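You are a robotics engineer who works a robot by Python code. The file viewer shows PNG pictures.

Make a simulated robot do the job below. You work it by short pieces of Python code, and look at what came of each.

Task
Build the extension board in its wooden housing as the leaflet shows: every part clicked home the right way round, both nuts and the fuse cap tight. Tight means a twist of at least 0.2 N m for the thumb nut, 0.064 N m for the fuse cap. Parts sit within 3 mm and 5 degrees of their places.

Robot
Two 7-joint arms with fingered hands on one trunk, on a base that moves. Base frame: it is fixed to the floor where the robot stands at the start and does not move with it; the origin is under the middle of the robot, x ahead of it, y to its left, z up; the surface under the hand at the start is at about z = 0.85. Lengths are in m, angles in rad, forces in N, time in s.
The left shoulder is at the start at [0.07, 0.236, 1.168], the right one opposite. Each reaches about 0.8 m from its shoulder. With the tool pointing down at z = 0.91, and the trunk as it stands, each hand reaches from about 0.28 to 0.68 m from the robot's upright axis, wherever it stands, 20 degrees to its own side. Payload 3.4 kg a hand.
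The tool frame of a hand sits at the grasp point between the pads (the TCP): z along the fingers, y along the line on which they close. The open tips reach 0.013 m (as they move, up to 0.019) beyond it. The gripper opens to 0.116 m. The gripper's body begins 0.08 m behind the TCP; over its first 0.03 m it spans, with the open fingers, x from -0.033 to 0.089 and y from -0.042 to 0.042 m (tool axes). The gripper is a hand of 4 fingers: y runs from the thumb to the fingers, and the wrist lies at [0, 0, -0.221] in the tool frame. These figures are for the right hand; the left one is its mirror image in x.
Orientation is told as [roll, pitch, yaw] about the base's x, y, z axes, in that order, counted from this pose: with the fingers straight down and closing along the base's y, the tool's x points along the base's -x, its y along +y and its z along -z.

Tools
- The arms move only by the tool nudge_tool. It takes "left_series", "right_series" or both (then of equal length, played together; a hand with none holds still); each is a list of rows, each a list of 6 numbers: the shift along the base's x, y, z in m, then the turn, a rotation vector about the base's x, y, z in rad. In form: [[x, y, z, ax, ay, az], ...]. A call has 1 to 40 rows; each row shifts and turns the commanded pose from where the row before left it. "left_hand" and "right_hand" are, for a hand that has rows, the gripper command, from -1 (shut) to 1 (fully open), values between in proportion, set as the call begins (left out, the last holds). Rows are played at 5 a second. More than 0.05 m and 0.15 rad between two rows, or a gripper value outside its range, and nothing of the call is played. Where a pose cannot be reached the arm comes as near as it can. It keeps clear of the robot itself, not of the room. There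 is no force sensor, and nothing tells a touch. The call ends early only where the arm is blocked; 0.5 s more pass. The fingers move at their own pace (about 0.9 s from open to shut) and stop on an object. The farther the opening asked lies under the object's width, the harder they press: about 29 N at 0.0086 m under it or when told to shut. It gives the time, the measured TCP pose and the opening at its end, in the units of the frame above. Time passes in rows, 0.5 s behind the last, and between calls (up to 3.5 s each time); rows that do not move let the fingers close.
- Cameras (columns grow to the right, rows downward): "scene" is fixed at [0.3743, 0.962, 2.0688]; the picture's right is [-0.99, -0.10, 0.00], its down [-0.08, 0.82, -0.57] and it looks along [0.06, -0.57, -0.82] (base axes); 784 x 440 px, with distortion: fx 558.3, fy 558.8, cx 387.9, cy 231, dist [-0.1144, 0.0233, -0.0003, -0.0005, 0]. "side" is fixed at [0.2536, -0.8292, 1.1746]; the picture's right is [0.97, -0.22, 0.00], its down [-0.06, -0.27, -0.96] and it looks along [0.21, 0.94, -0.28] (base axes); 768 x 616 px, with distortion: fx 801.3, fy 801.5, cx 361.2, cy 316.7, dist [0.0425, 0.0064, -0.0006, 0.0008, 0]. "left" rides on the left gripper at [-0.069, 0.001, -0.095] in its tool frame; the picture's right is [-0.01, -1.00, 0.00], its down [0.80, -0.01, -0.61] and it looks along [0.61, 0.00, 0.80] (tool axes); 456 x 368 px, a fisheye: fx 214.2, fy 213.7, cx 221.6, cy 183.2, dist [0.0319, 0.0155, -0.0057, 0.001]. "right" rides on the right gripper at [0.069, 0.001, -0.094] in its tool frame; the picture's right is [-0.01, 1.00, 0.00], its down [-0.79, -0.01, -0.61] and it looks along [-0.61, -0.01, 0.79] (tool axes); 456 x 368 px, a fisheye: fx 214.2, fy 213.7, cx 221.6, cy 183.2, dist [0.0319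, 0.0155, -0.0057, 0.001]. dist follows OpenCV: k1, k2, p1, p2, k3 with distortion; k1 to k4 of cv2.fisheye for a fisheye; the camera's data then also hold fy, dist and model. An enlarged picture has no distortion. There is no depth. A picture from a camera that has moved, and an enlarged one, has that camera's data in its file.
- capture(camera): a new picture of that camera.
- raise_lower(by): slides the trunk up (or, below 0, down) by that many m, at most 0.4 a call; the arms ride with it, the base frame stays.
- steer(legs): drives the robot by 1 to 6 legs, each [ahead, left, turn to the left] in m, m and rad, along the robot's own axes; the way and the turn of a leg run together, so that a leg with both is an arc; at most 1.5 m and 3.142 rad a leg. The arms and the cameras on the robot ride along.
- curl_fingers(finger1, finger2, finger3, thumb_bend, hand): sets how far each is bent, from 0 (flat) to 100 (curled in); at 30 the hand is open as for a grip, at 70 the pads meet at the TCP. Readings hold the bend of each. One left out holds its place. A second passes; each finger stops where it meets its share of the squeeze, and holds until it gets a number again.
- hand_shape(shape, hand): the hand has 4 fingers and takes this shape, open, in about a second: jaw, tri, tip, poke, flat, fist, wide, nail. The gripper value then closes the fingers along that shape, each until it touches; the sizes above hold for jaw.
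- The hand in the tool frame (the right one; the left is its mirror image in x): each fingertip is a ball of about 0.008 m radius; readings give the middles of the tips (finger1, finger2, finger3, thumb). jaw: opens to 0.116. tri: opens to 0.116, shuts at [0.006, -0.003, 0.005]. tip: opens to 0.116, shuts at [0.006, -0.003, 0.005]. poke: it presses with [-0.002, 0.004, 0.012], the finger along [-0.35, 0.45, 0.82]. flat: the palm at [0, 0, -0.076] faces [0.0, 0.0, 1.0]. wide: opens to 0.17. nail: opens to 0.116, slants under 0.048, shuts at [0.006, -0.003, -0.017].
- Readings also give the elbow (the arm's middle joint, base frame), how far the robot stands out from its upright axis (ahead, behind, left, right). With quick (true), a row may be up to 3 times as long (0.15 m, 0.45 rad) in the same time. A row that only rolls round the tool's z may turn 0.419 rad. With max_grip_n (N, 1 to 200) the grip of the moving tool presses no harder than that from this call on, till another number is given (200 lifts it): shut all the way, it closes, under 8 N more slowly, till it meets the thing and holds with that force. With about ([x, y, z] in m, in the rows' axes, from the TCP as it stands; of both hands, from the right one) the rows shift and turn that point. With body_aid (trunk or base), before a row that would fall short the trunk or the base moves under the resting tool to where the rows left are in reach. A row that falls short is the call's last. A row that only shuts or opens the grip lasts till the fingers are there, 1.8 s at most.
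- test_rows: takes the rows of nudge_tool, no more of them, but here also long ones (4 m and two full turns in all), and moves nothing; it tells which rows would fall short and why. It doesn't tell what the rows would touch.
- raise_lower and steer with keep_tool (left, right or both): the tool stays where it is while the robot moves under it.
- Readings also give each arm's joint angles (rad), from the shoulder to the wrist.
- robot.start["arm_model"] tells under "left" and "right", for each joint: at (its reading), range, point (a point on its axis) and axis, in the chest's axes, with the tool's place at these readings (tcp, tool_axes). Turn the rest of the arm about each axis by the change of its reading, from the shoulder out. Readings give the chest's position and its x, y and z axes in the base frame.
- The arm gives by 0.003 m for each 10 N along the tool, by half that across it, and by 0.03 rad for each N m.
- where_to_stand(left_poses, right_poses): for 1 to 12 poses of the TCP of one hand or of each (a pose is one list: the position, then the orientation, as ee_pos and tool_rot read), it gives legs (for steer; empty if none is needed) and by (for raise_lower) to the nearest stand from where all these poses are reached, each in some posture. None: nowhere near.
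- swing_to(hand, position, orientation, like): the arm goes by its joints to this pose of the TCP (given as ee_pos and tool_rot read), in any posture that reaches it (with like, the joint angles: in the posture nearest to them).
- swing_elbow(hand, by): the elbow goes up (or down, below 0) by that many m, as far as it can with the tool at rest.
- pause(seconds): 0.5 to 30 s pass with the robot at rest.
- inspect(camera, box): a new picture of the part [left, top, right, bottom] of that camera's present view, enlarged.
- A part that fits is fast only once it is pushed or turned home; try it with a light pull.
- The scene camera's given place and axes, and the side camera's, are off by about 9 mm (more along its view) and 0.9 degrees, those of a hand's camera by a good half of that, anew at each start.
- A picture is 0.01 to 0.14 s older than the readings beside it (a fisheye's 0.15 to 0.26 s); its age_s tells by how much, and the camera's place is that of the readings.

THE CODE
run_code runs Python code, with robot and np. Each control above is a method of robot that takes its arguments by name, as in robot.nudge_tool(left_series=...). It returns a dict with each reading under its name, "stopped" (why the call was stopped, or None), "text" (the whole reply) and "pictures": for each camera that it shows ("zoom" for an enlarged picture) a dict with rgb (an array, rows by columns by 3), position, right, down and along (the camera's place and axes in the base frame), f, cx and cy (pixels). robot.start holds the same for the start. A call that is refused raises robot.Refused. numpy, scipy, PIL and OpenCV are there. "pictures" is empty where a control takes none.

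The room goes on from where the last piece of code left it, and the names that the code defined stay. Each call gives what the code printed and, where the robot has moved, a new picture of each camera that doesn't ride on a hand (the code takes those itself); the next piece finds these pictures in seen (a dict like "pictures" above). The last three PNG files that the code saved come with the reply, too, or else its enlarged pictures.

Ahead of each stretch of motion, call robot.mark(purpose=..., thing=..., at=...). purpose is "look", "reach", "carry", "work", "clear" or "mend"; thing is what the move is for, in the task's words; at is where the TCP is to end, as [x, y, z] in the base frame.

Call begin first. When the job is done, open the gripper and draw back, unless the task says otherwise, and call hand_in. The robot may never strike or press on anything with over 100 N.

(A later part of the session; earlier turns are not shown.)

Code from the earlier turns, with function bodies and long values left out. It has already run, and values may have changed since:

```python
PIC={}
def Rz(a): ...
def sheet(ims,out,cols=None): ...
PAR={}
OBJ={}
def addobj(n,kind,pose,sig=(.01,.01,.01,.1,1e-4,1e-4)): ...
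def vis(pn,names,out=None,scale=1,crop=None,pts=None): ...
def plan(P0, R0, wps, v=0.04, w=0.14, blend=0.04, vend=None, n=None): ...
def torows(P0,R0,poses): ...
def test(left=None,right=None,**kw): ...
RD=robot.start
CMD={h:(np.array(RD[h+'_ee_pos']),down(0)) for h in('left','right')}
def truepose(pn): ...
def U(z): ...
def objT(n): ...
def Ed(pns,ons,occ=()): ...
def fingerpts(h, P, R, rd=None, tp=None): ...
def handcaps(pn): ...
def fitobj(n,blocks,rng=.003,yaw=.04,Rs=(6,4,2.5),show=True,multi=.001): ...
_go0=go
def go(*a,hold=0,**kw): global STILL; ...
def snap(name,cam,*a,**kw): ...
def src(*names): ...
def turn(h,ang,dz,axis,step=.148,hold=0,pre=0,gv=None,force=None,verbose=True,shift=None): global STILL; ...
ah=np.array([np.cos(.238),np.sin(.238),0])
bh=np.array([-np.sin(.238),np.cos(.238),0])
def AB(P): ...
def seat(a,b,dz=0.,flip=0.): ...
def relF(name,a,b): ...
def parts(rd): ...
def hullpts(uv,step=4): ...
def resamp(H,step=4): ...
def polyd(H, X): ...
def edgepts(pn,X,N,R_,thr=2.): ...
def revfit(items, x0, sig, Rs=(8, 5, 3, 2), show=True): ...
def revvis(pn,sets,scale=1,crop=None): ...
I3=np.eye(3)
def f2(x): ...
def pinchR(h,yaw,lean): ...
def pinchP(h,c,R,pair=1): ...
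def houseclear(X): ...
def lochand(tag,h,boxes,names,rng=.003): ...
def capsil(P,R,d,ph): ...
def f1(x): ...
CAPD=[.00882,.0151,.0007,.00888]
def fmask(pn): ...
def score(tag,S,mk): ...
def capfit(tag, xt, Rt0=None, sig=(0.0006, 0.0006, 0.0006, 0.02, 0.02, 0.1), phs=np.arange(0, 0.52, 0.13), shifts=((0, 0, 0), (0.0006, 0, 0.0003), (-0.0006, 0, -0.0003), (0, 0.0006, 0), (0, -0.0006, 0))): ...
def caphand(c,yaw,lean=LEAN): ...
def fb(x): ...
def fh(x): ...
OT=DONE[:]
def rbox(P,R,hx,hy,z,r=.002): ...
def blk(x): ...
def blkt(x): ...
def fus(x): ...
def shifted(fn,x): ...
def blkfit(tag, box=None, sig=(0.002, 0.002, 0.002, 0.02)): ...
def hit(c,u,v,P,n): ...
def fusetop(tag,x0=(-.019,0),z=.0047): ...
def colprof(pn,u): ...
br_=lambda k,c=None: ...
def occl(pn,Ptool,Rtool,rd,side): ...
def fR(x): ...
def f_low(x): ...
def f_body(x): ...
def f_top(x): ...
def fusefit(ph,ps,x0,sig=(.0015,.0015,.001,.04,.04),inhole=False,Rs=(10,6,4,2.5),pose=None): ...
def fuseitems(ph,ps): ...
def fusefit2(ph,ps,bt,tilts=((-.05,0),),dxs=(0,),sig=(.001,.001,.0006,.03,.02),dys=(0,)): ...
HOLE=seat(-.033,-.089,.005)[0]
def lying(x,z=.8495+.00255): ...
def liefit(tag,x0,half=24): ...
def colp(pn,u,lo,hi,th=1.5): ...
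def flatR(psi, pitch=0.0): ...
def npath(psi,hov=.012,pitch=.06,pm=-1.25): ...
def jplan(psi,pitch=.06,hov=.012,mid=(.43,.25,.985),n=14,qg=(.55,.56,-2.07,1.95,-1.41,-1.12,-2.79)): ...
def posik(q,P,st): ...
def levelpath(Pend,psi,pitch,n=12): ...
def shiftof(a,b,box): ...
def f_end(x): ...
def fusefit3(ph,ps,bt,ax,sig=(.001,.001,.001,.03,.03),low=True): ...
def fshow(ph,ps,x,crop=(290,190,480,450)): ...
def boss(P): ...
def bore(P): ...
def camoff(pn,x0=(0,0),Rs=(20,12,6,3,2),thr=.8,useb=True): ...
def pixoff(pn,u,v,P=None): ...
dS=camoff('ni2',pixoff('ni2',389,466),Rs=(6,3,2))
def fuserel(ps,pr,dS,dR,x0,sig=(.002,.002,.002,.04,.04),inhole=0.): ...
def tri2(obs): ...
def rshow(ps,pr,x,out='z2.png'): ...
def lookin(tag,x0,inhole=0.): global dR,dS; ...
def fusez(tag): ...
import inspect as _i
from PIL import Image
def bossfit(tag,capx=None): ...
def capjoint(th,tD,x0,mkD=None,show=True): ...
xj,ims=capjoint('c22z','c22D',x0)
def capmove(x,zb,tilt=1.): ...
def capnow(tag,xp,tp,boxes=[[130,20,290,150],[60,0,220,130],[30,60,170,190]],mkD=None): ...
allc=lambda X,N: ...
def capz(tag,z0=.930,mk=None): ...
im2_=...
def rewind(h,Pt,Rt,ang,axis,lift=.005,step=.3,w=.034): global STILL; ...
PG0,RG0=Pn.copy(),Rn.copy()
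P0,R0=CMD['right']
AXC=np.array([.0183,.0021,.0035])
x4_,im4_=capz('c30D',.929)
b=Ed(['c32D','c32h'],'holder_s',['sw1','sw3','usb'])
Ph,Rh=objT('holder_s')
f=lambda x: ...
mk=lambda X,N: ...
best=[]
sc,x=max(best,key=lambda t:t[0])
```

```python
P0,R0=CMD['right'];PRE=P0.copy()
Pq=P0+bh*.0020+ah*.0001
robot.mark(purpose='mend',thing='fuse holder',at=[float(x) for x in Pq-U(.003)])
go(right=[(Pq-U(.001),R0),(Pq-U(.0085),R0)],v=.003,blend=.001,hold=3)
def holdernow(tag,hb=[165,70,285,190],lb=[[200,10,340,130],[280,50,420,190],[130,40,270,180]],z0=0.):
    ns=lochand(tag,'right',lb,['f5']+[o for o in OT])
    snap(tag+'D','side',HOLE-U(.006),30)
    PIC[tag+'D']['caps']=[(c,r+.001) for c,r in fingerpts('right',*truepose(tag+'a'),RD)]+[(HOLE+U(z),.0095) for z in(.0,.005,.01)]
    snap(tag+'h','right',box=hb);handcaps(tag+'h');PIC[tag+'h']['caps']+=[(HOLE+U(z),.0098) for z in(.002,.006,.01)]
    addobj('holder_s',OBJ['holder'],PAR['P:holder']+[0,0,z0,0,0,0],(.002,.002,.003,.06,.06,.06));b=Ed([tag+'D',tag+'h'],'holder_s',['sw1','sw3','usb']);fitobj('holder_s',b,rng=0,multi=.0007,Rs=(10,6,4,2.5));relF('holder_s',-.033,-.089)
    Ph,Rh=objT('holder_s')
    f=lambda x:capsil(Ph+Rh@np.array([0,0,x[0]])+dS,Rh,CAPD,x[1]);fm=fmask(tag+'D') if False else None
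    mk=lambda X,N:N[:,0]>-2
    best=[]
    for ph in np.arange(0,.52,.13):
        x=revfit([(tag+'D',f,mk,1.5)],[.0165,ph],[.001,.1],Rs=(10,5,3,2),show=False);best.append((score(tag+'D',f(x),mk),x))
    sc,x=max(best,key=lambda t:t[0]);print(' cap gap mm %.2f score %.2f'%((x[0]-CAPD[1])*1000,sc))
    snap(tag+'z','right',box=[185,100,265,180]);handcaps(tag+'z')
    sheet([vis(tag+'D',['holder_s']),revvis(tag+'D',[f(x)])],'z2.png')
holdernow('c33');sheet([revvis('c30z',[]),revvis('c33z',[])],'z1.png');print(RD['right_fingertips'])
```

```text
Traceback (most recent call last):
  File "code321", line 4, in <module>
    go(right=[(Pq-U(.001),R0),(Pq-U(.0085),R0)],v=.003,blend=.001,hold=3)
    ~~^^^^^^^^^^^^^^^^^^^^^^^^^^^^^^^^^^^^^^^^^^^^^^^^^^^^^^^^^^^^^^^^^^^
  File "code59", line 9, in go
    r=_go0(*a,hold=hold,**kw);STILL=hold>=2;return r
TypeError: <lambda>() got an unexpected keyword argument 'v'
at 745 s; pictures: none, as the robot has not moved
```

```python
import dis,gc,linecache
print([ (o.__name__,o.__code__.co_filename) for o in gc.get_objects() if type(o).__name__=='function' and o.__name__=='mk'])
fn=_go0.__code__.co_filename;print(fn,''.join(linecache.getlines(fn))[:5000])
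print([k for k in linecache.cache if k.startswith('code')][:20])
for i in dis.get_instructions(_go0):
    if i.offset<420: print(i.opname,i.argrepr,end=' | ')
print()
for i in dis.get_instructions(test): print(i.opname,i.argrepr,end=' | ')
print();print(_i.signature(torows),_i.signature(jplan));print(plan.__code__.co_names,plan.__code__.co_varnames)
```

```text
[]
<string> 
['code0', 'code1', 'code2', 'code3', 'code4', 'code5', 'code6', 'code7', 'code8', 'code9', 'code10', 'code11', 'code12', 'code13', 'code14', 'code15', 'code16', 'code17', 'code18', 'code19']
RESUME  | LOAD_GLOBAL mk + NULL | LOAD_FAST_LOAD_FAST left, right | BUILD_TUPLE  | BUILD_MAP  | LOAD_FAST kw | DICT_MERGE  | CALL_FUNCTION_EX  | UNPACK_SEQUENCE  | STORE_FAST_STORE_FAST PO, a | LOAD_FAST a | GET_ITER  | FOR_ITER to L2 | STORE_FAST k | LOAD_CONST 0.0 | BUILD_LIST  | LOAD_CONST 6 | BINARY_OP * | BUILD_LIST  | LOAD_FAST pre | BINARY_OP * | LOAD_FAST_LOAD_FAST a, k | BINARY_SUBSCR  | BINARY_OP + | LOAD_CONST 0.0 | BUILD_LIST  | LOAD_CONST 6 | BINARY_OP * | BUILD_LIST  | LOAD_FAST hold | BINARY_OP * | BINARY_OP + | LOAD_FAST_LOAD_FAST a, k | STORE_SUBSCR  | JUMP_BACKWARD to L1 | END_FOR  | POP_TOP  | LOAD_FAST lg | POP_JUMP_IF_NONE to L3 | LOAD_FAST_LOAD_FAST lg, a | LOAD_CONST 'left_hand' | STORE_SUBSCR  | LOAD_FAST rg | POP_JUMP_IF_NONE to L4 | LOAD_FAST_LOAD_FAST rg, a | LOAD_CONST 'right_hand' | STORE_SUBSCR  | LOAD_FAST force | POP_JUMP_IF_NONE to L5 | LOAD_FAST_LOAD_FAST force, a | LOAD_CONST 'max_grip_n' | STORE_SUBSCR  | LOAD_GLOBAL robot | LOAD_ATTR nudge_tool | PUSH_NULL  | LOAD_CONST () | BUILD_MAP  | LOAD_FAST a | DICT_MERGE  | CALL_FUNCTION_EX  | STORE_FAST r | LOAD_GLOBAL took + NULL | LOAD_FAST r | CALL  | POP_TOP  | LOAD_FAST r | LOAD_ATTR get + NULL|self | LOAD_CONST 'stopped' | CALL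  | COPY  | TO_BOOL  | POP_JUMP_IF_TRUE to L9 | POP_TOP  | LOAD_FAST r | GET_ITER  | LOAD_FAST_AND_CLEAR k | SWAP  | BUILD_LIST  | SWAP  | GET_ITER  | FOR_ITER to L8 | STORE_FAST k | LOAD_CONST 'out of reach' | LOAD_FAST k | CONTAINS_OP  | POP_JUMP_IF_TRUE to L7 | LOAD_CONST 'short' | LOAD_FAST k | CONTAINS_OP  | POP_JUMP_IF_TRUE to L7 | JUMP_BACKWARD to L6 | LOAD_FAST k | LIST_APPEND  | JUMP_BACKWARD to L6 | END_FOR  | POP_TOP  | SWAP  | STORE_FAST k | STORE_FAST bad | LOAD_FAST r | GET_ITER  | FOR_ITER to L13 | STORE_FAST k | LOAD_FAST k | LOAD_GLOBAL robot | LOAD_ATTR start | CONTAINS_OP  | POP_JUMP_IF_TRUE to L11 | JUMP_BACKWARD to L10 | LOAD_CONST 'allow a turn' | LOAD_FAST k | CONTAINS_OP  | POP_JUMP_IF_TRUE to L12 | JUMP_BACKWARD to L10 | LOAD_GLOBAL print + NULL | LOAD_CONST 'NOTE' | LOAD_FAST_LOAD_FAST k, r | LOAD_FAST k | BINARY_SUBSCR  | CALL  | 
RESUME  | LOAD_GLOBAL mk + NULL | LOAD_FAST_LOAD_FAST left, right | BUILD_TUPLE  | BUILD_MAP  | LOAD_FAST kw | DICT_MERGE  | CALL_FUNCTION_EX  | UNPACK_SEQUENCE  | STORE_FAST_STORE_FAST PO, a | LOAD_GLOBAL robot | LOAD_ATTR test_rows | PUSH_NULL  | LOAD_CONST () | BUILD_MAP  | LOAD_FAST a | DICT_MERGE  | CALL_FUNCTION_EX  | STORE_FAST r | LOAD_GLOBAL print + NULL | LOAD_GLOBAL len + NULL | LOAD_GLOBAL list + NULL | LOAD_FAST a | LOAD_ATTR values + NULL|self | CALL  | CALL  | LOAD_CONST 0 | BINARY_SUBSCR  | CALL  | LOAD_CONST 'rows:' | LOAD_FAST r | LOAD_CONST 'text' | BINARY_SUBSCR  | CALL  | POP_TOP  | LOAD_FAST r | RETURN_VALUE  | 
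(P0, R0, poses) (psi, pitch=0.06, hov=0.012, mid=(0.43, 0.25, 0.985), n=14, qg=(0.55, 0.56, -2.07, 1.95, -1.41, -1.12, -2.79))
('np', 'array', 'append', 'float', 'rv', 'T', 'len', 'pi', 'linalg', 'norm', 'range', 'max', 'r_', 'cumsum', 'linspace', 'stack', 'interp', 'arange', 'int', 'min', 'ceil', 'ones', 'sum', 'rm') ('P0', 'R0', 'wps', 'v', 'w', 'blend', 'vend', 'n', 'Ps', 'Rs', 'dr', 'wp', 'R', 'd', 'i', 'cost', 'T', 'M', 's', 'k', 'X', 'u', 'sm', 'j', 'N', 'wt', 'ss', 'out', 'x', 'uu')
at 745 s; pictures: none, as the robot has not moved
```

```python
import re
hits=[k for k in linecache.cache if k.startswith('code') and re.search(r'^def mk\(',''.join(linecache.getlines(k)),re.M)]
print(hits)
s=''.join(linecache.getlines(hits[-1])) if hits else ''
m=re.search(r'^def mk\(.*?(?=^\S)',s,re.M|re.S);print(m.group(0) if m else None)
# which other helper functions have been overwritten by non-def values?
defs={}
for k in sorted([k for k in linecache.cache if k.startswith('code')],key=lambda z:int(z[4:])):
    for n in re.findall(r'^def (\w+)\(',''.join(linecache.getlines(k)),re.M): defs[n]=k
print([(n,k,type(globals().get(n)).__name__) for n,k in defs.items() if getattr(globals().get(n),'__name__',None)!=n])
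```

```text
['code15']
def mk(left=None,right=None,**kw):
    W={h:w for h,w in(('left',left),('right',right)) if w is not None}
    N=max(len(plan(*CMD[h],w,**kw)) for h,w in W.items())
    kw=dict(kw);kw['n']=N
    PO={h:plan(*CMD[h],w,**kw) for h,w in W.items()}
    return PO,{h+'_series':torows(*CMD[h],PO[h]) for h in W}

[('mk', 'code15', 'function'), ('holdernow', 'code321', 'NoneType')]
at 745 s; pictures: none, as the robot has not moved
```

```python
exec(m.group(0));MKSRC=m.group(0)
def holdernow(tag,hb=[165,70,285,190],lb=[[200,10,340,130],[280,50,420,190],[130,40,270,180]],z0=0.):
    ns=lochand(tag,'right',lb,['f5']+[o for o in OT])
    snap(tag+'D','side',HOLE-U(.006),30)
    PIC[tag+'D']['caps']=[(c,r+.001) for c,r in fingerpts('right',*truepose(tag+'a'),RD)]+[(HOLE+U(z),.0095) for z in(.0,.005,.01)]
    snap(tag+'h','right',box=hb);handcaps(tag+'h');PIC[tag+'h']['caps']+=[(HOLE+U(z),.0098) for z in(.002,.006,.01)]
    addobj('holder_s',OBJ['holder'],PAR['P:holder']+[0,0,z0,0,0,0],(.002,.002,.003,.06,.06,.06));b=Ed([tag+'D',tag+'h'],'holder_s',['sw1','sw3','usb']);fitobj('holder_s',b,rng=0,multi=.0007,Rs=(10,6,4,2.5));relF('holder_s',-.033,-.089)
    Ph,Rh=objT('holder_s')
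    f=lambda x:capsil(Ph+Rh@np.array([0,0,x[0]])+dS,Rh,CAPD,x[1])
    msk=lambda X,N:N[:,0]>-2
    best=[]
    for ph in np.arange(0,.52,.13):
        x=revfit([(tag+'D',f,msk,1.5)],[.0165,ph],[.001,.1],Rs=(10,5,3,2),show=False);best.append((score(tag+'D',f(x),msk),x))
    sc,x=max(best,key=lambda t:t[0]);print(' cap gap mm %.2f score %.2f'%((x[0]-CAPD[1])*1000,sc))
    snap(tag+'z','right',box=[185,100,265,180]);handcaps(tag+'z')
    sheet([vis(tag+'D',['holder_s']),revvis(tag+'D',[f(x)])],'z2.png')
P0,R0=CMD['right'];print(P0,PRE)
Pq=P0+bh*.0020+ah*.0001
robot.mark(purpose='mend',thing='fuse holder',at=[float(x) for x in Pq-U(.003)])
go(right=[(Pq-U(.001),R0),(Pq-U(.0085),R0)],v=.003,blend=.001,hold=3)
holdernow('c33');sheet([revvis('c30z',[]),revvis('c33z',[])],'z1.png');print(RD['right_fingertips'])
```

```text
[0.3652 0.0153 0.9308] [0.3652 0.0153 0.9308]
  right t=746.8 [0.3619 0.0141 0.9292] [ 0.018 -0.157 -0.646] w 0.0095 meas-cmd [-2.9 -3.2  6.9] [ 3.7 11.9  7.1]
    q [ 0.84  0.66 -1.68  2.28  0.66 -1.67  0.98] elb [0.4127, -0.2612, 1.1731]
 fit [1.38 0.66 0.33 0.32 0.33 0.22 0.22 0.25 0.29 0.29]
 true right [0.3622 0.0141 0.9279] [ 0.0169 -0.1543 -0.6508] true-cmd [-2.68 -3.17  5.58] [ 4.5 14.7  2.2]
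c33D/holder_s n138 0.53; c33h/holder_s n87 0.46
  holder_s foot vs window mm [  0.27  -0.3  -20.13] rot [  4.9   2.9 -20.9]  head above seat -0.23
 cap gap mm 1.54 score 0.45
[[0.0193, 0.0157, 0.0033], [-0.0189, 0.0068, 0.0034], [-0.019, -0.0045, 0.0037], [0.0187, -0.0095, 0.0028]]
at 747 s; pictures: scene, side, z2.png, z1.png
```

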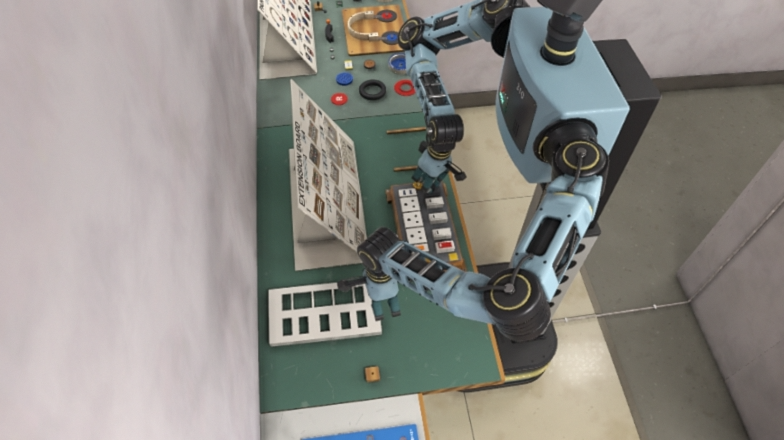

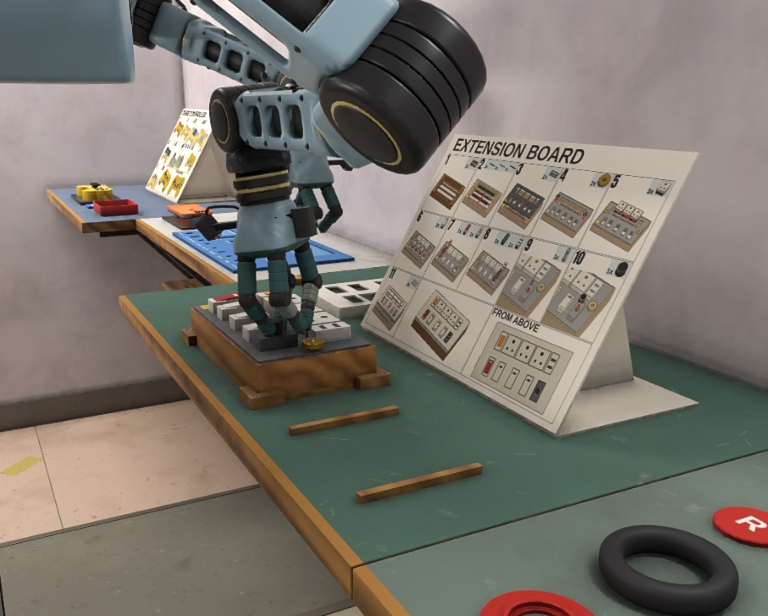

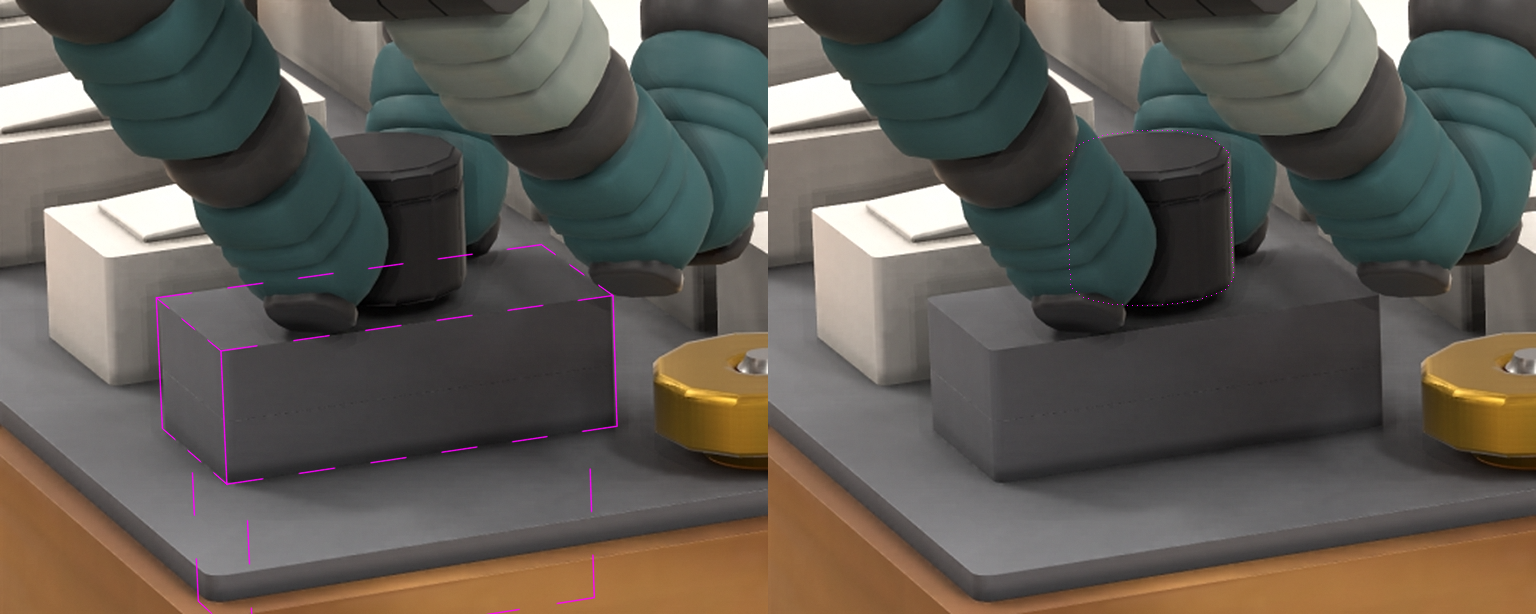

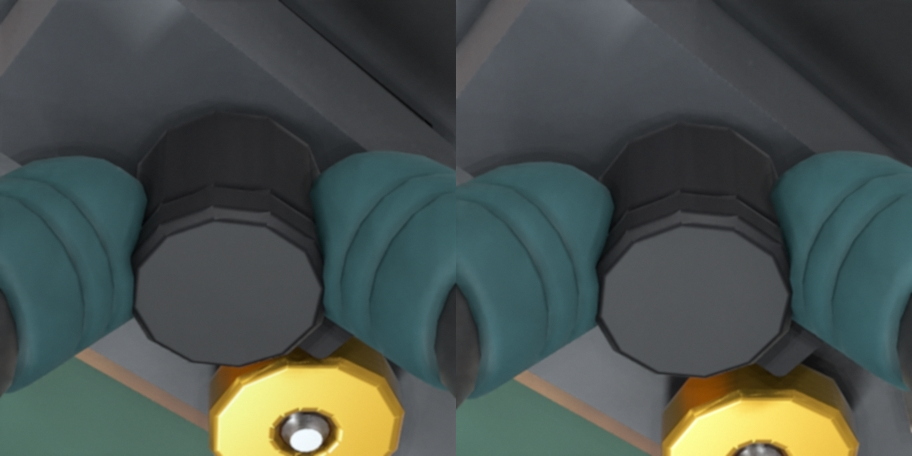

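```python
robot.mark(purpose='work',thing='fuse cap',at=[float(x) for x in HOLE+U(.012)])
turn('right',-.35,0,AXC,hold=3,shift=U(.0028))
holdernow('c34');sheet([revvis('c33z',[]),revvis('c34z',[])],'z1.png')
```

```text
right t=748.9 [0.3575 0.0122 0.9291] [ 0.014 -0.167 -0.991] w 0.0095 meas-cmd [-2.3 -1.5  4. ] [-3.   7.8 11.4]
    q [ 0.75  0.63 -1.59  2.26  0.67 -1.76  1.27] [[0.0193, 0.0157, 0.0033], [-0.0189, 0.0068, 0.0034], [-0.019, -0.0045, 0.0037], [0.0173, -0.0107, 0.0031]]
 fit [1.05 0.64 0.36 0.15 0.27 0.22 0.34 0.11 0.3 ]
 true right [0.3577 0.0112 0.9283] [ 0.015  -0.1659 -0.9957] true-cmd [-2.13 -2.51  3.19] [-1.6  7.6  6.9]
c34D/holder_s n99 0.49; c34h/holder_s n99 0.56
  holder_s foot vs window mm [  0.04  -0.34 -19.29] rot [ 20.3   0.6 -10.4]  head above seat 0.60
 cap gap mm 0.34 score 0.43
at 749 s; pictures: scene, side, z2.png, z1.png
```

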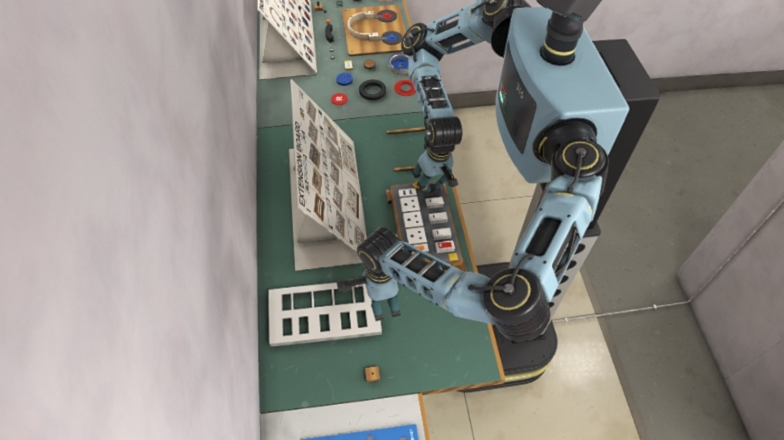

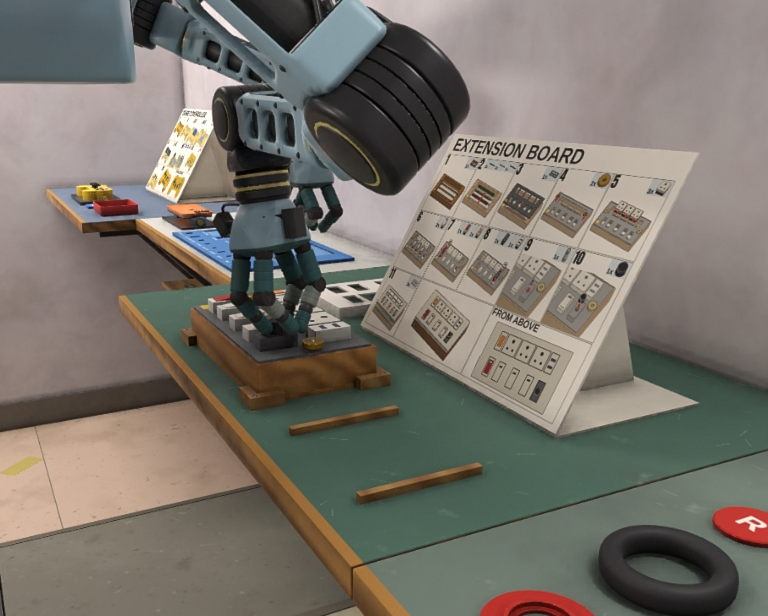

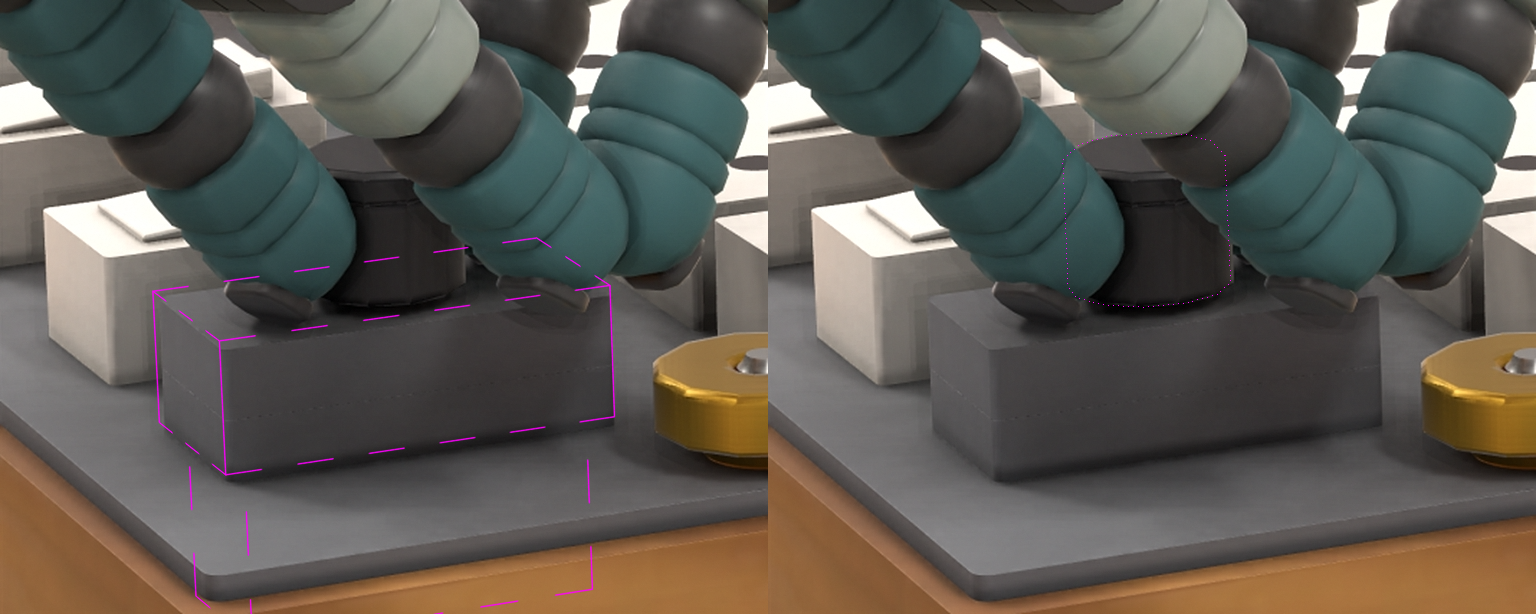

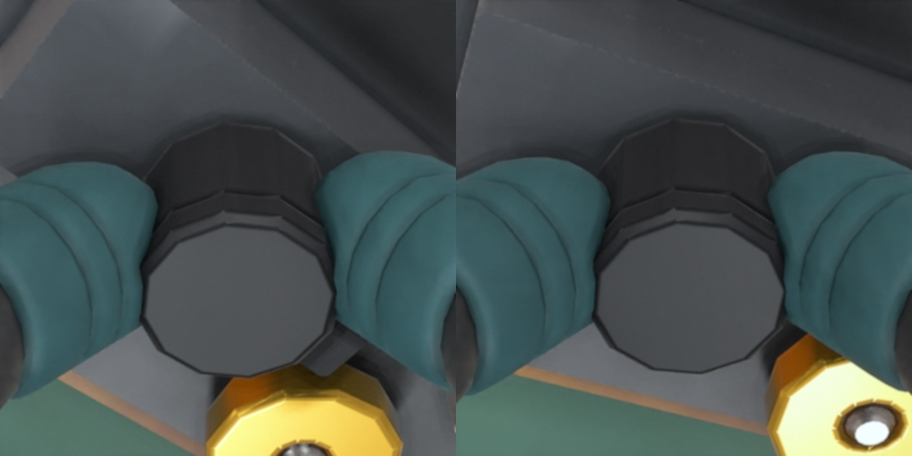

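```python
turn('right',-1.65,0,AXC,hold=3)
holdernow('c35',lb=[[130,20,290,150],[200,0,360,130],[30,60,170,190]]);sheet([revvis('c34z',[]),revvis('c35z',[])],'z1.png')
x5_,im5_=capz('c35E',.929);sheet([im2_,im5_],'z3.png')
```

```text
right t=752.2 [0.3345 0.0207 0.9281] [ 0.015 -0.169 -2.648] w 0.0096 meas-cmd [-1.4 -2.7  3. ] [6.2 3.7 4.6]
    q [ 0.37  0.57 -1.17  2.2   0.71 -1.86  2.65] [[0.0193, 0.0157, 0.0033], [-0.0189, 0.0068, 0.0034], [-0.019, -0.0045, 0.0037], [0.0193, -0.0106, 0.0027]]
 fit [0.12 0.14 1.34 0.1  0.13 0.04 0.38 0.28 0.3  0.28 0.27 0.3 ]
 true right [0.3344 0.0209 0.9272] [ 0.0174 -0.1641 -2.6503] true-cmd [-1.5  -2.5   2.11] [ 6.4 -1.8  2.7]
c35D/holder_s n135 0.83; c35h/holder_s n113 0.32
  holder_s foot vs window mm [  0.04   0.11 -20.  ] rot [ -4.5   0.7 -15.4]  head above seat -0.10
 cap gap mm 0.94 score 0.55
 cap top 10.87 mm over boss top, bottom gap 0.77, da 0.23, phase 6.0 deg, score 0.65
at 752 s; pictures: scene, side, z2.png, z1.png, z3.png
```

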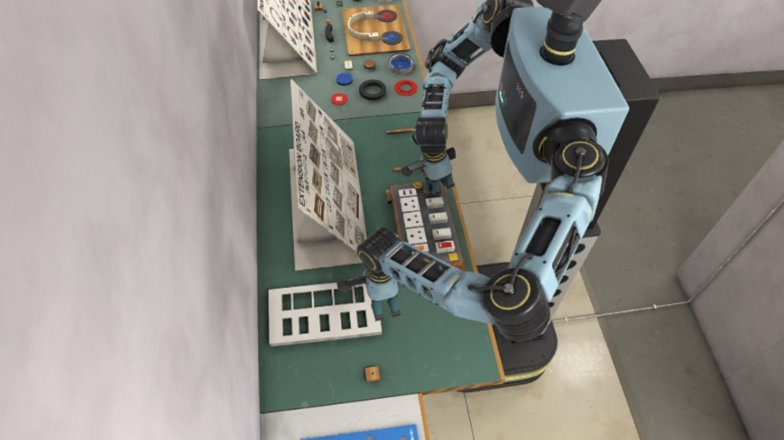

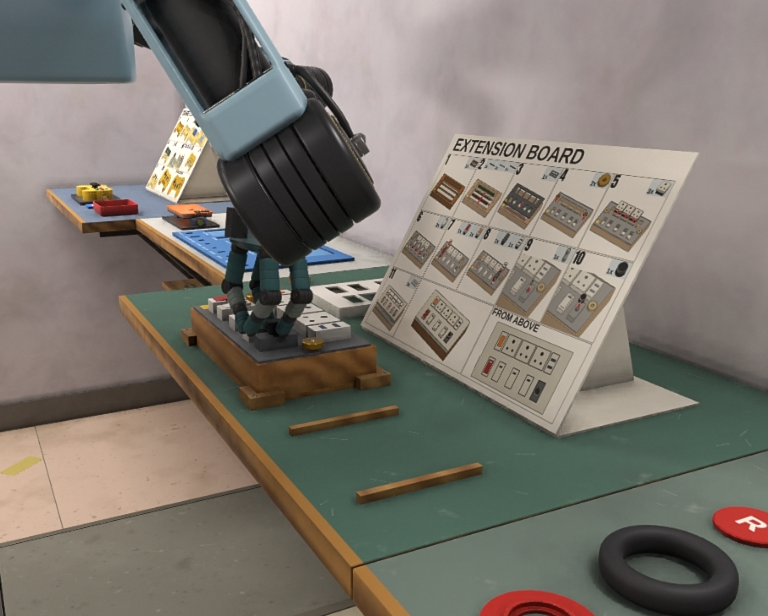

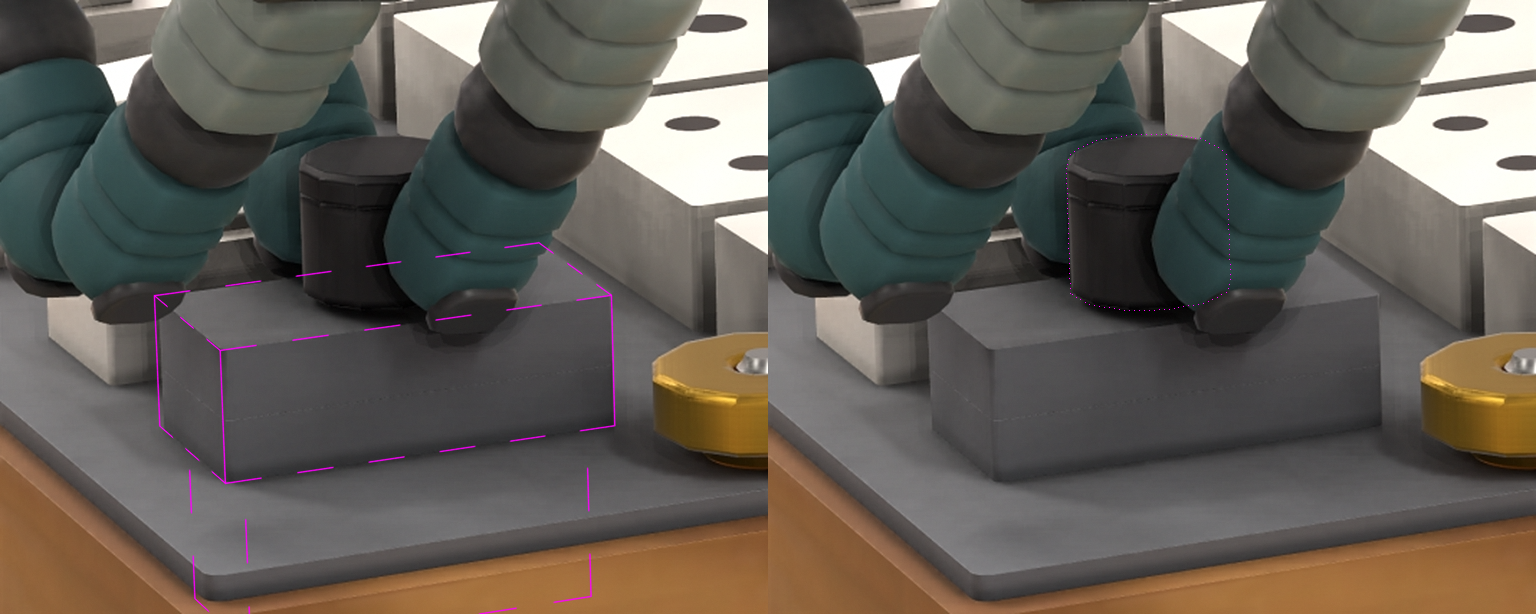

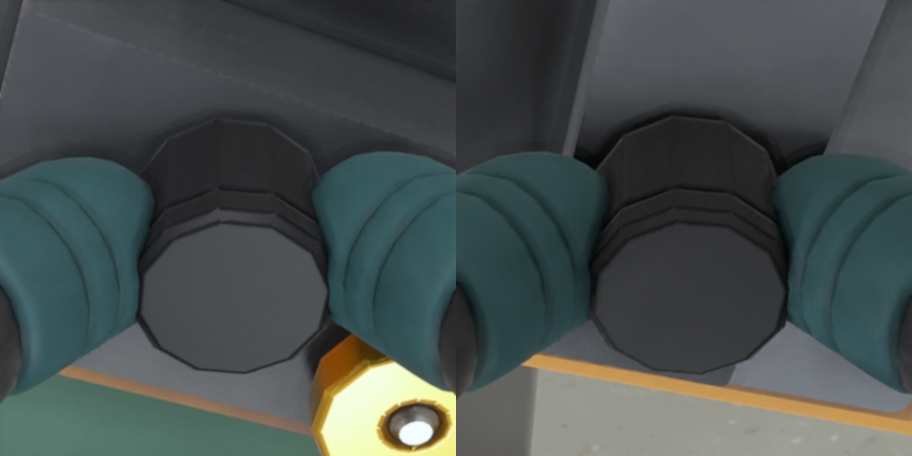

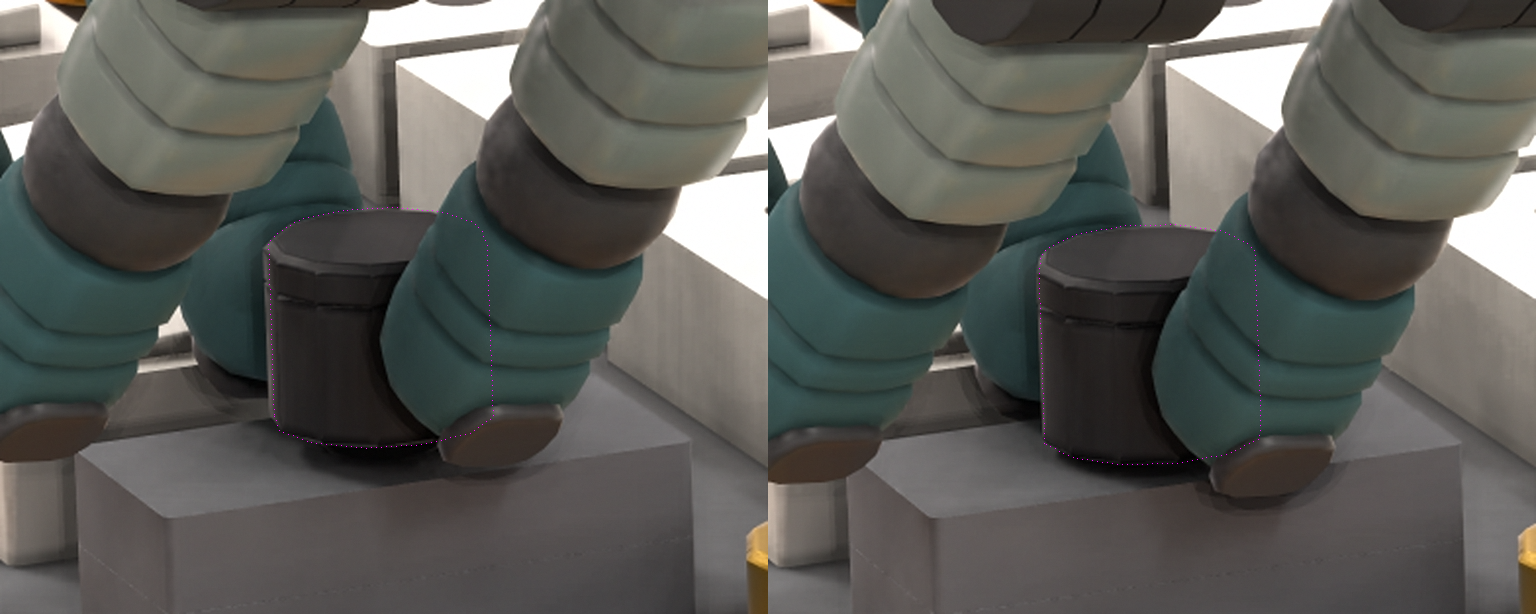

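```python
R1=Rz(1.3-2.95)@RG0;CT=np.r_[HOLE[:2],.9284]
P1=CT-R1@np.array([.0175,.0003,-.0003])-np.array([-.0016,-.0014,.0002])
robot.mark(purpose='reach',thing='fuse cap',at=[float(x) for x in P1])
rewind('right',P1,R1,3.95,AXC,lift=.006)
holdernow('c36',lb=[[150,60,300,180],[60,90,200,230],[250,40,390,180]])
x6_,im6_=capz('c36E',.9284,mk=lambda X,N:N[:,0]>-2)
Pt,Rt=truepose('c36z');print('cap top in tool',np.round(Rt.T@(np.r_[HOLE[:2],x6_[0]]-Pt)*1000,2))
sheet([revvis('c36z',[capsil(np.r_[HOLE[:2],x6_[0]],I3,CAPD,x6_[2])])],'z1.png');sheet([im6_],'z3.png')
```

```text
right t=757.5 [0.3559 0.0426 0.9321] [ 0.019 -0.167  1.297] w 0.0344 meas-cmd [-1.6 -2.   1.3] [-2.5 -2.7  0.3]
    q [ 1.25  0.7  -2.04  2.33  0.8  -1.16 -0.8 ] [[0.0198, 0.0241, 0.0056], [-0.0192, 0.0247, 0.0056], [-0.019, -0.0243, 0.0056], [0.019, -0.0261, 0.0033]]
 fit [0.6  0.89 0.24 0.31 0.2  0.36 0.34 0.13 0.23 0.3  0.24]
 true right [0.3561 0.0422 0.9316] [ 0.0172 -0.1636  1.2944] true-cmd [-1.37 -2.4   0.74] [-6.3 -3.5 -2.6]
c36D/holder_s n147 0.84; c36h/holder_s n104 0.61
  holder_s foot vs window mm [  0.33   0.81 -20.2 ] rot [-13.4   7.  -14. ]  head above seat -0.30
 cap gap mm 0.78 score 0.51
 cap top 10.84 mm over boss top, bottom gap 0.74, da 0.21, phase 4.6 deg, score 0.66
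cap top in tool [16.71  0.75  0.54]
at 758 s; pictures: scene, side, z2.png, z1.png, z3.png
```

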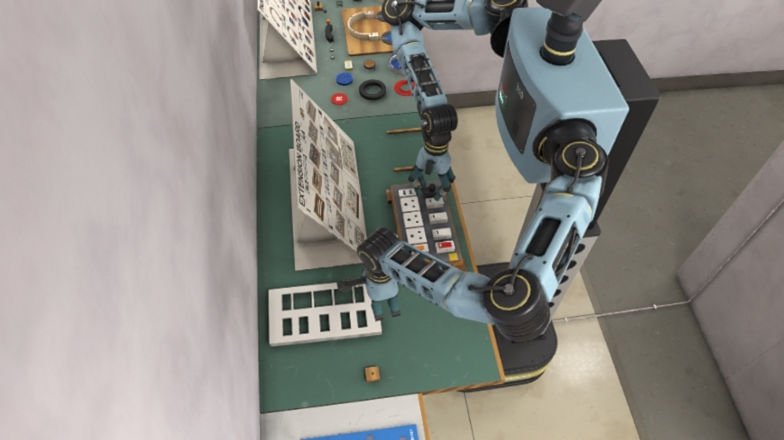

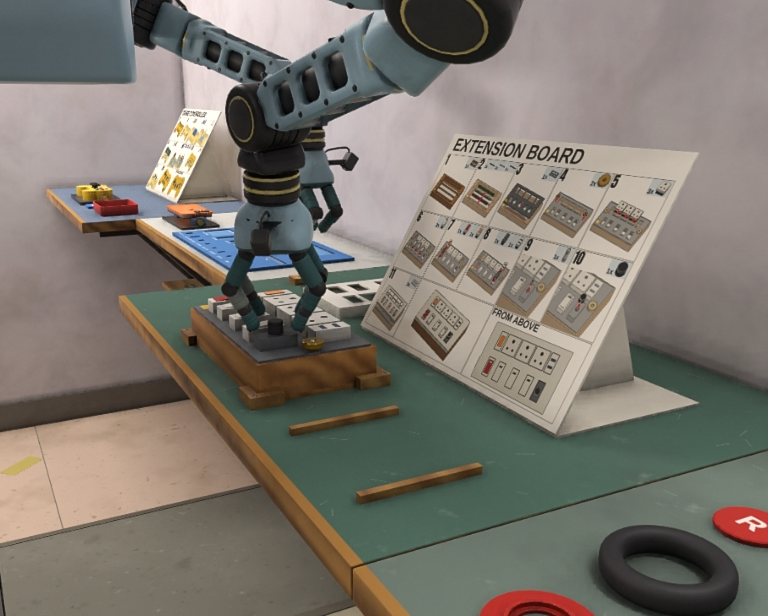

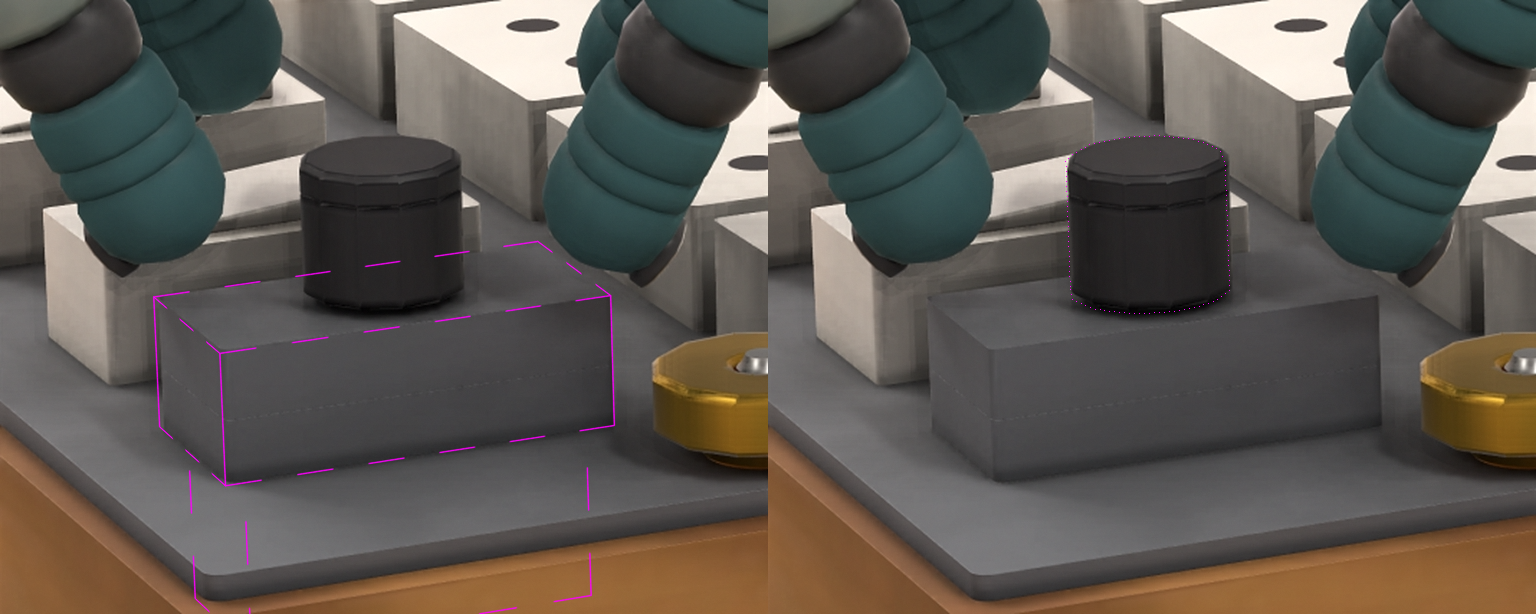

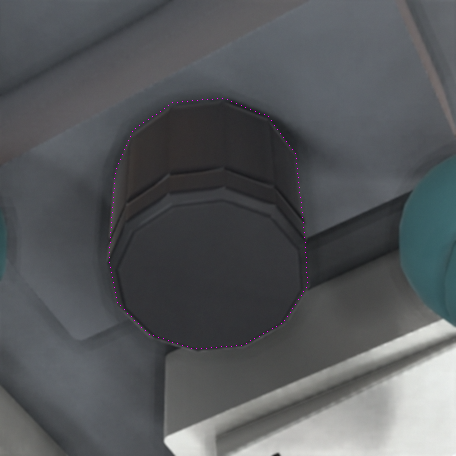

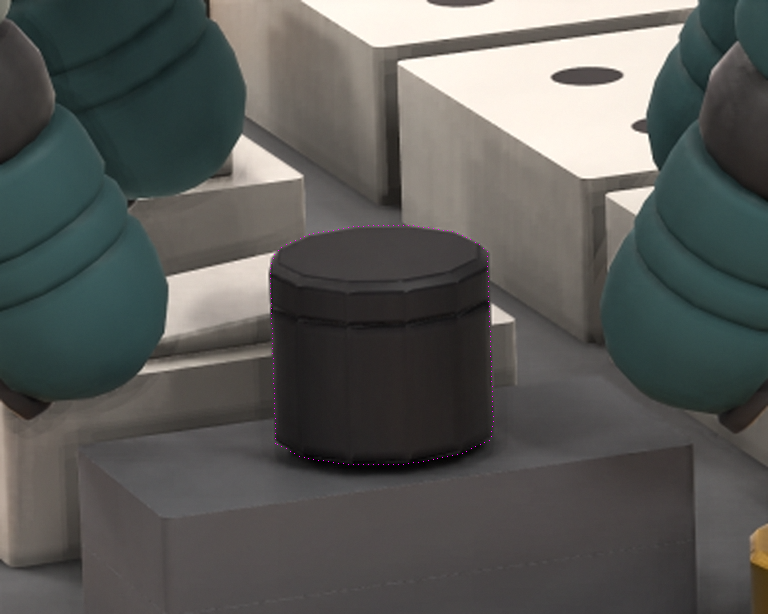

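```python
def modfit(name,pics,a,b,occ=(),sig=(.0007,.0007,.0002,.03,.002,.002)):
    addobj(name+'_s',OBJ[name],PAR['P:'+name].copy(),sig);bl=Ed(pics,name+'_s',list(occ));fitobj(name+'_s',bl,rng=0,multi=.0004,Rs=(6,4,2.5),show=False)
    d=PAR['P:'+name+'_s']-PAR['P:'+name];print(' ',name,pics,'d(a,b,z) mm',np.round(Rz(.238).T@d[:3]*1000,2),'yaw mrad %.1f'%(d[3]*1000),[(len(k.m[0]),round(float(np.median(np.abs(k.res(PAR)))*.7),2)) for k in bl if len(k.m[0])>3])
capocc=[(HOLE+U(z),.0098) for z in(-.003,.002,.006,.01)]
for n in ['c22a','c28a','c28z','c23a','c36a','c36h']:
    handcaps(n)
_hc=handcaps
def handcaps(pn):
    _hc(pn)
    if pn in CAPOCC: PIC[pn]['caps']+=CAPOCC[pn]
CAPOCC={n:capocc for n in ['c28a','c28z','c23a','c36a','c36h']};CAPOCC['c22a']=[(xj[:3]-U(z),.0098) for z in(.003,.008,.013)]+[(HOLE+U(z),.0055) for z in (-.002,.003)]
for pics in (['c22a'],['c23a'],['c28a'],['c36a']): modfit('holder',pics,0,0)
for n in ['sw1','sw2','sw3','usb','sock1','sock2','sock3']:
    print(n,np.round(AB(PAR['P:'+n][:3]),4),round(((PAR['P:'+n][3]-PAR['P:f5'][3]+np.pi/2)%np.pi-np.pi/2)*1000,1))
    try: modfit(n,['c22a','c22b','c22c','c23a','c23b','c23c'],0,0,[o for o in OT if o!=n]+['holder'])
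    except Exception as e: print(e)
snap('c36k','right',box=[150,75,290,215]);CAPOCC['c36k']=capocc;handcaps('c36k');modfit('holder',['c36k'],0,0)
sheet([vis('c22a',['holder']),vis('c36k',['holder']),vis('c36k',['holder_s'])],'z1.png')
```

```text
holder ['c22a'] d(a,b,z) mm [-0.43  0.18 -0.08] yaw mrad -0.9 [(80, 0.78)]
  holder ['c23a'] d(a,b,z) mm [-0.02  0.28 -0.08] yaw mrad -3.0 [(75, 0.58)]
  holder ['c28a'] d(a,b,z) mm [ 0.03  0.22 -0.07] yaw mrad -1.7 [(81, 0.6)]
  holder ['c36a'] d(a,b,z) mm [ 0.09 -0.05 -0.03] yaw mrad -15.1 [(75, 0.44)]
sw1 [0.3471 0.0322 0.9125] 0.0
  sw1 ['c22a', 'c22b', 'c22c', 'c23a', 'c23b', 'c23c'] d(a,b,z) mm [ 0.05 -0.18  0.03] yaw mrad 19.2 [(20, 0.28), (24, 0.39), (36, 0.43), (7, 0.55), (10, 0.42), (31, 0.38)]
sw2 [0.3469 0.0822 0.9125] 0.0
  sw2 ['c22a', 'c22b', 'c22c', 'c23a', 'c23b', 'c23c'] d(a,b,z) mm [ 0.01 -0.06  0.04] yaw mrad 4.7 [(4, 0.72), (36, 0.47), (31, 0.33)]
sw3 [ 0.3472 -0.0178  0.9125] 0.0
  sw3 ['c22a', 'c22b', 'c22c', 'c23a', 'c23b', 'c23c'] d(a,b,z) mm [ 0.07 -0.1  -0.02] yaw mrad 14.6 [(60, 0.36), (43, 0.28), (27, 0.25), (48, 0.29), (32, 0.31), (30, 0.34)]
usb [ 0.4133 -0.0567  0.9125] 0.0
  usb ['c22a', 'c22b', 'c22c', 'c23a', 'c23b', 'c23c'] d(a,b,z) mm [-0.07 -0.05  0.24] yaw mrad 0.1 [(64, 0.28), (114, 0.27), (14, 0.23), (84, 0.13), (131, 0.19), (22, 0.09)]
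sock1 [ 0.4132 -0.0177  0.9125] 0.0
  sock1 ['c22a', 'c22b', 'c22c', 'c23a', 'c23b', 'c23c'] d(a,b,z) mm [-0.02 -0.18  0.25] yaw mrad 1.2 [(60, 0.22), (108, 0.26), (70, 0.13), (61, 0.34), (133, 0.26), (90, 0.19)]
sock2 [0.4131 0.0323 0.9125] 0.0
  sock2 ['c22a', 'c22b', 'c22c', 'c23a', 'c23b', 'c23c'] d(a,b,z) mm [-0.   -0.08  0.11] yaw mrad 7.1 [(63, 0.14), (76, 0.07), (54, 0.05), (71, 0.07)]
sock3 [0.4129 0.0823 0.9125] 0.0
  sock3 ['c22a', 'c22b', 'c22c', 'c23a', 'c23b', 'c23c'] d(a,b,z) mm [-0.   -0.19  0.17] yaw mrad 1.2 [(34, 0.11), (49, 0.15), (11, 0.05), (37, 0.04)]
  holder ['c36k'] d(a,b,z) mm [ 0.07 -0.15  0.06] yaw mrad -14.8 [(78, 0.59)]
at 758 s; pictures: z1.png
```

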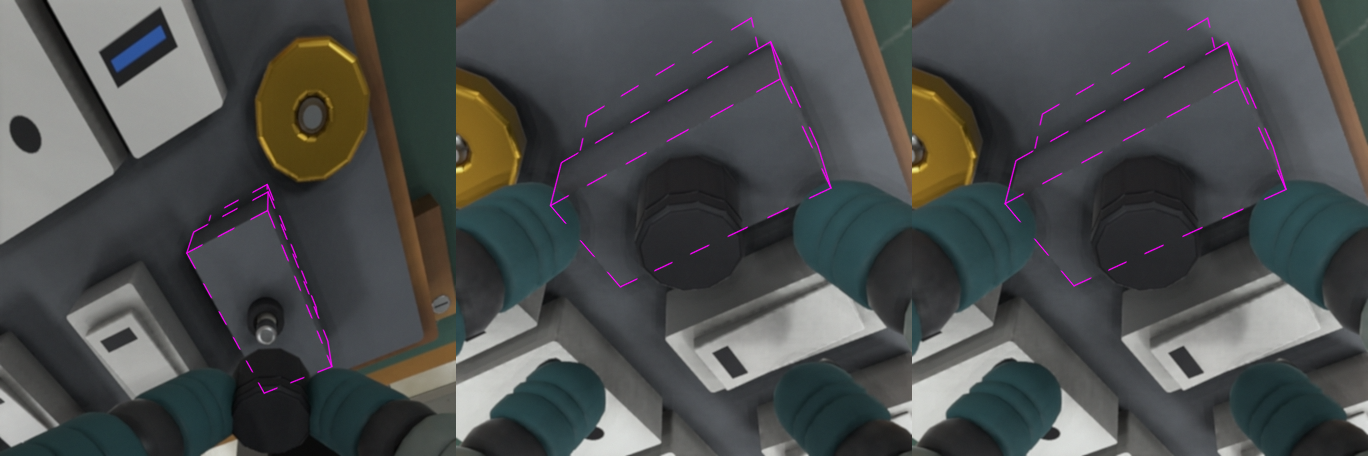

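```python
robot.mark(purpose='work',thing='fuse cap',at=[float(x) for x in HOLE+U(.012)])
P0,R0=CMD['right'];go(right=[(P0-U(.0008)-R0[:,0]*[1,1,0]*.0007,R0)],rg=-1,force=12,hold=5)
print(RD['right_fingertips'])
snap('c37z','right',box=[185,100,265,180]);handcaps('c37z')
AXC=np.array([.0183,.0008,.0035])
turn('right',-1.75,-.0004,AXC,hold=3,shift=-U(.0018))
snap('c38z','right',box=[185,100,265,180]);handcaps('c38z');x7_,im7_=capz('c38D',.928,mk=lambda X,N:X[:,0]>X[:,0].mean()-30)
sheet([revvis('c37z',[]),revvis('c38z',[])],'z1.png');sheet([im6_,im7_],'z2.png')
```

```text
right t=759.4 [0.3568 0.0441 0.9319] [ 0.019 -0.167  1.296] w 0.0092 meas-cmd [-0.9 -1.2  1.9] [-2.5 -2.7 -0.7]
    q [ 1.25  0.69 -2.04  2.33  0.8  -1.16 -0.8 ] elb [0.4546, -0.2622, 1.2515]
[[0.0195, 0.0146, 0.0042], [-0.0186, 0.0073, 0.0046], [-0.0188, -0.0054, 0.0041], [0.0192, -0.0143, 0.0042]]
  right t=762.7 [0.3662 0.0198 0.9298] [ 0.015 -0.169 -0.444] w 0.0088 meas-cmd [-1.2 -0.5  2. ] [-6.6  2.9  8.6]
    q [ 0.86  0.65 -1.71  2.29  0.64 -1.65  0.8 ] [[0.0195, 0.0146, 0.0042], [-0.0186, 0.0073, 0.0046], [-0.019, -0.0038, 0.0028], [0.0167, -0.0133, 0.0037]]
 cap top 10.46 mm over boss top, bottom gap 0.36, da 0.14, phase 28.2 deg, score 0.65
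at 763 s; pictures: scene, side, z1.png, z2.png
```

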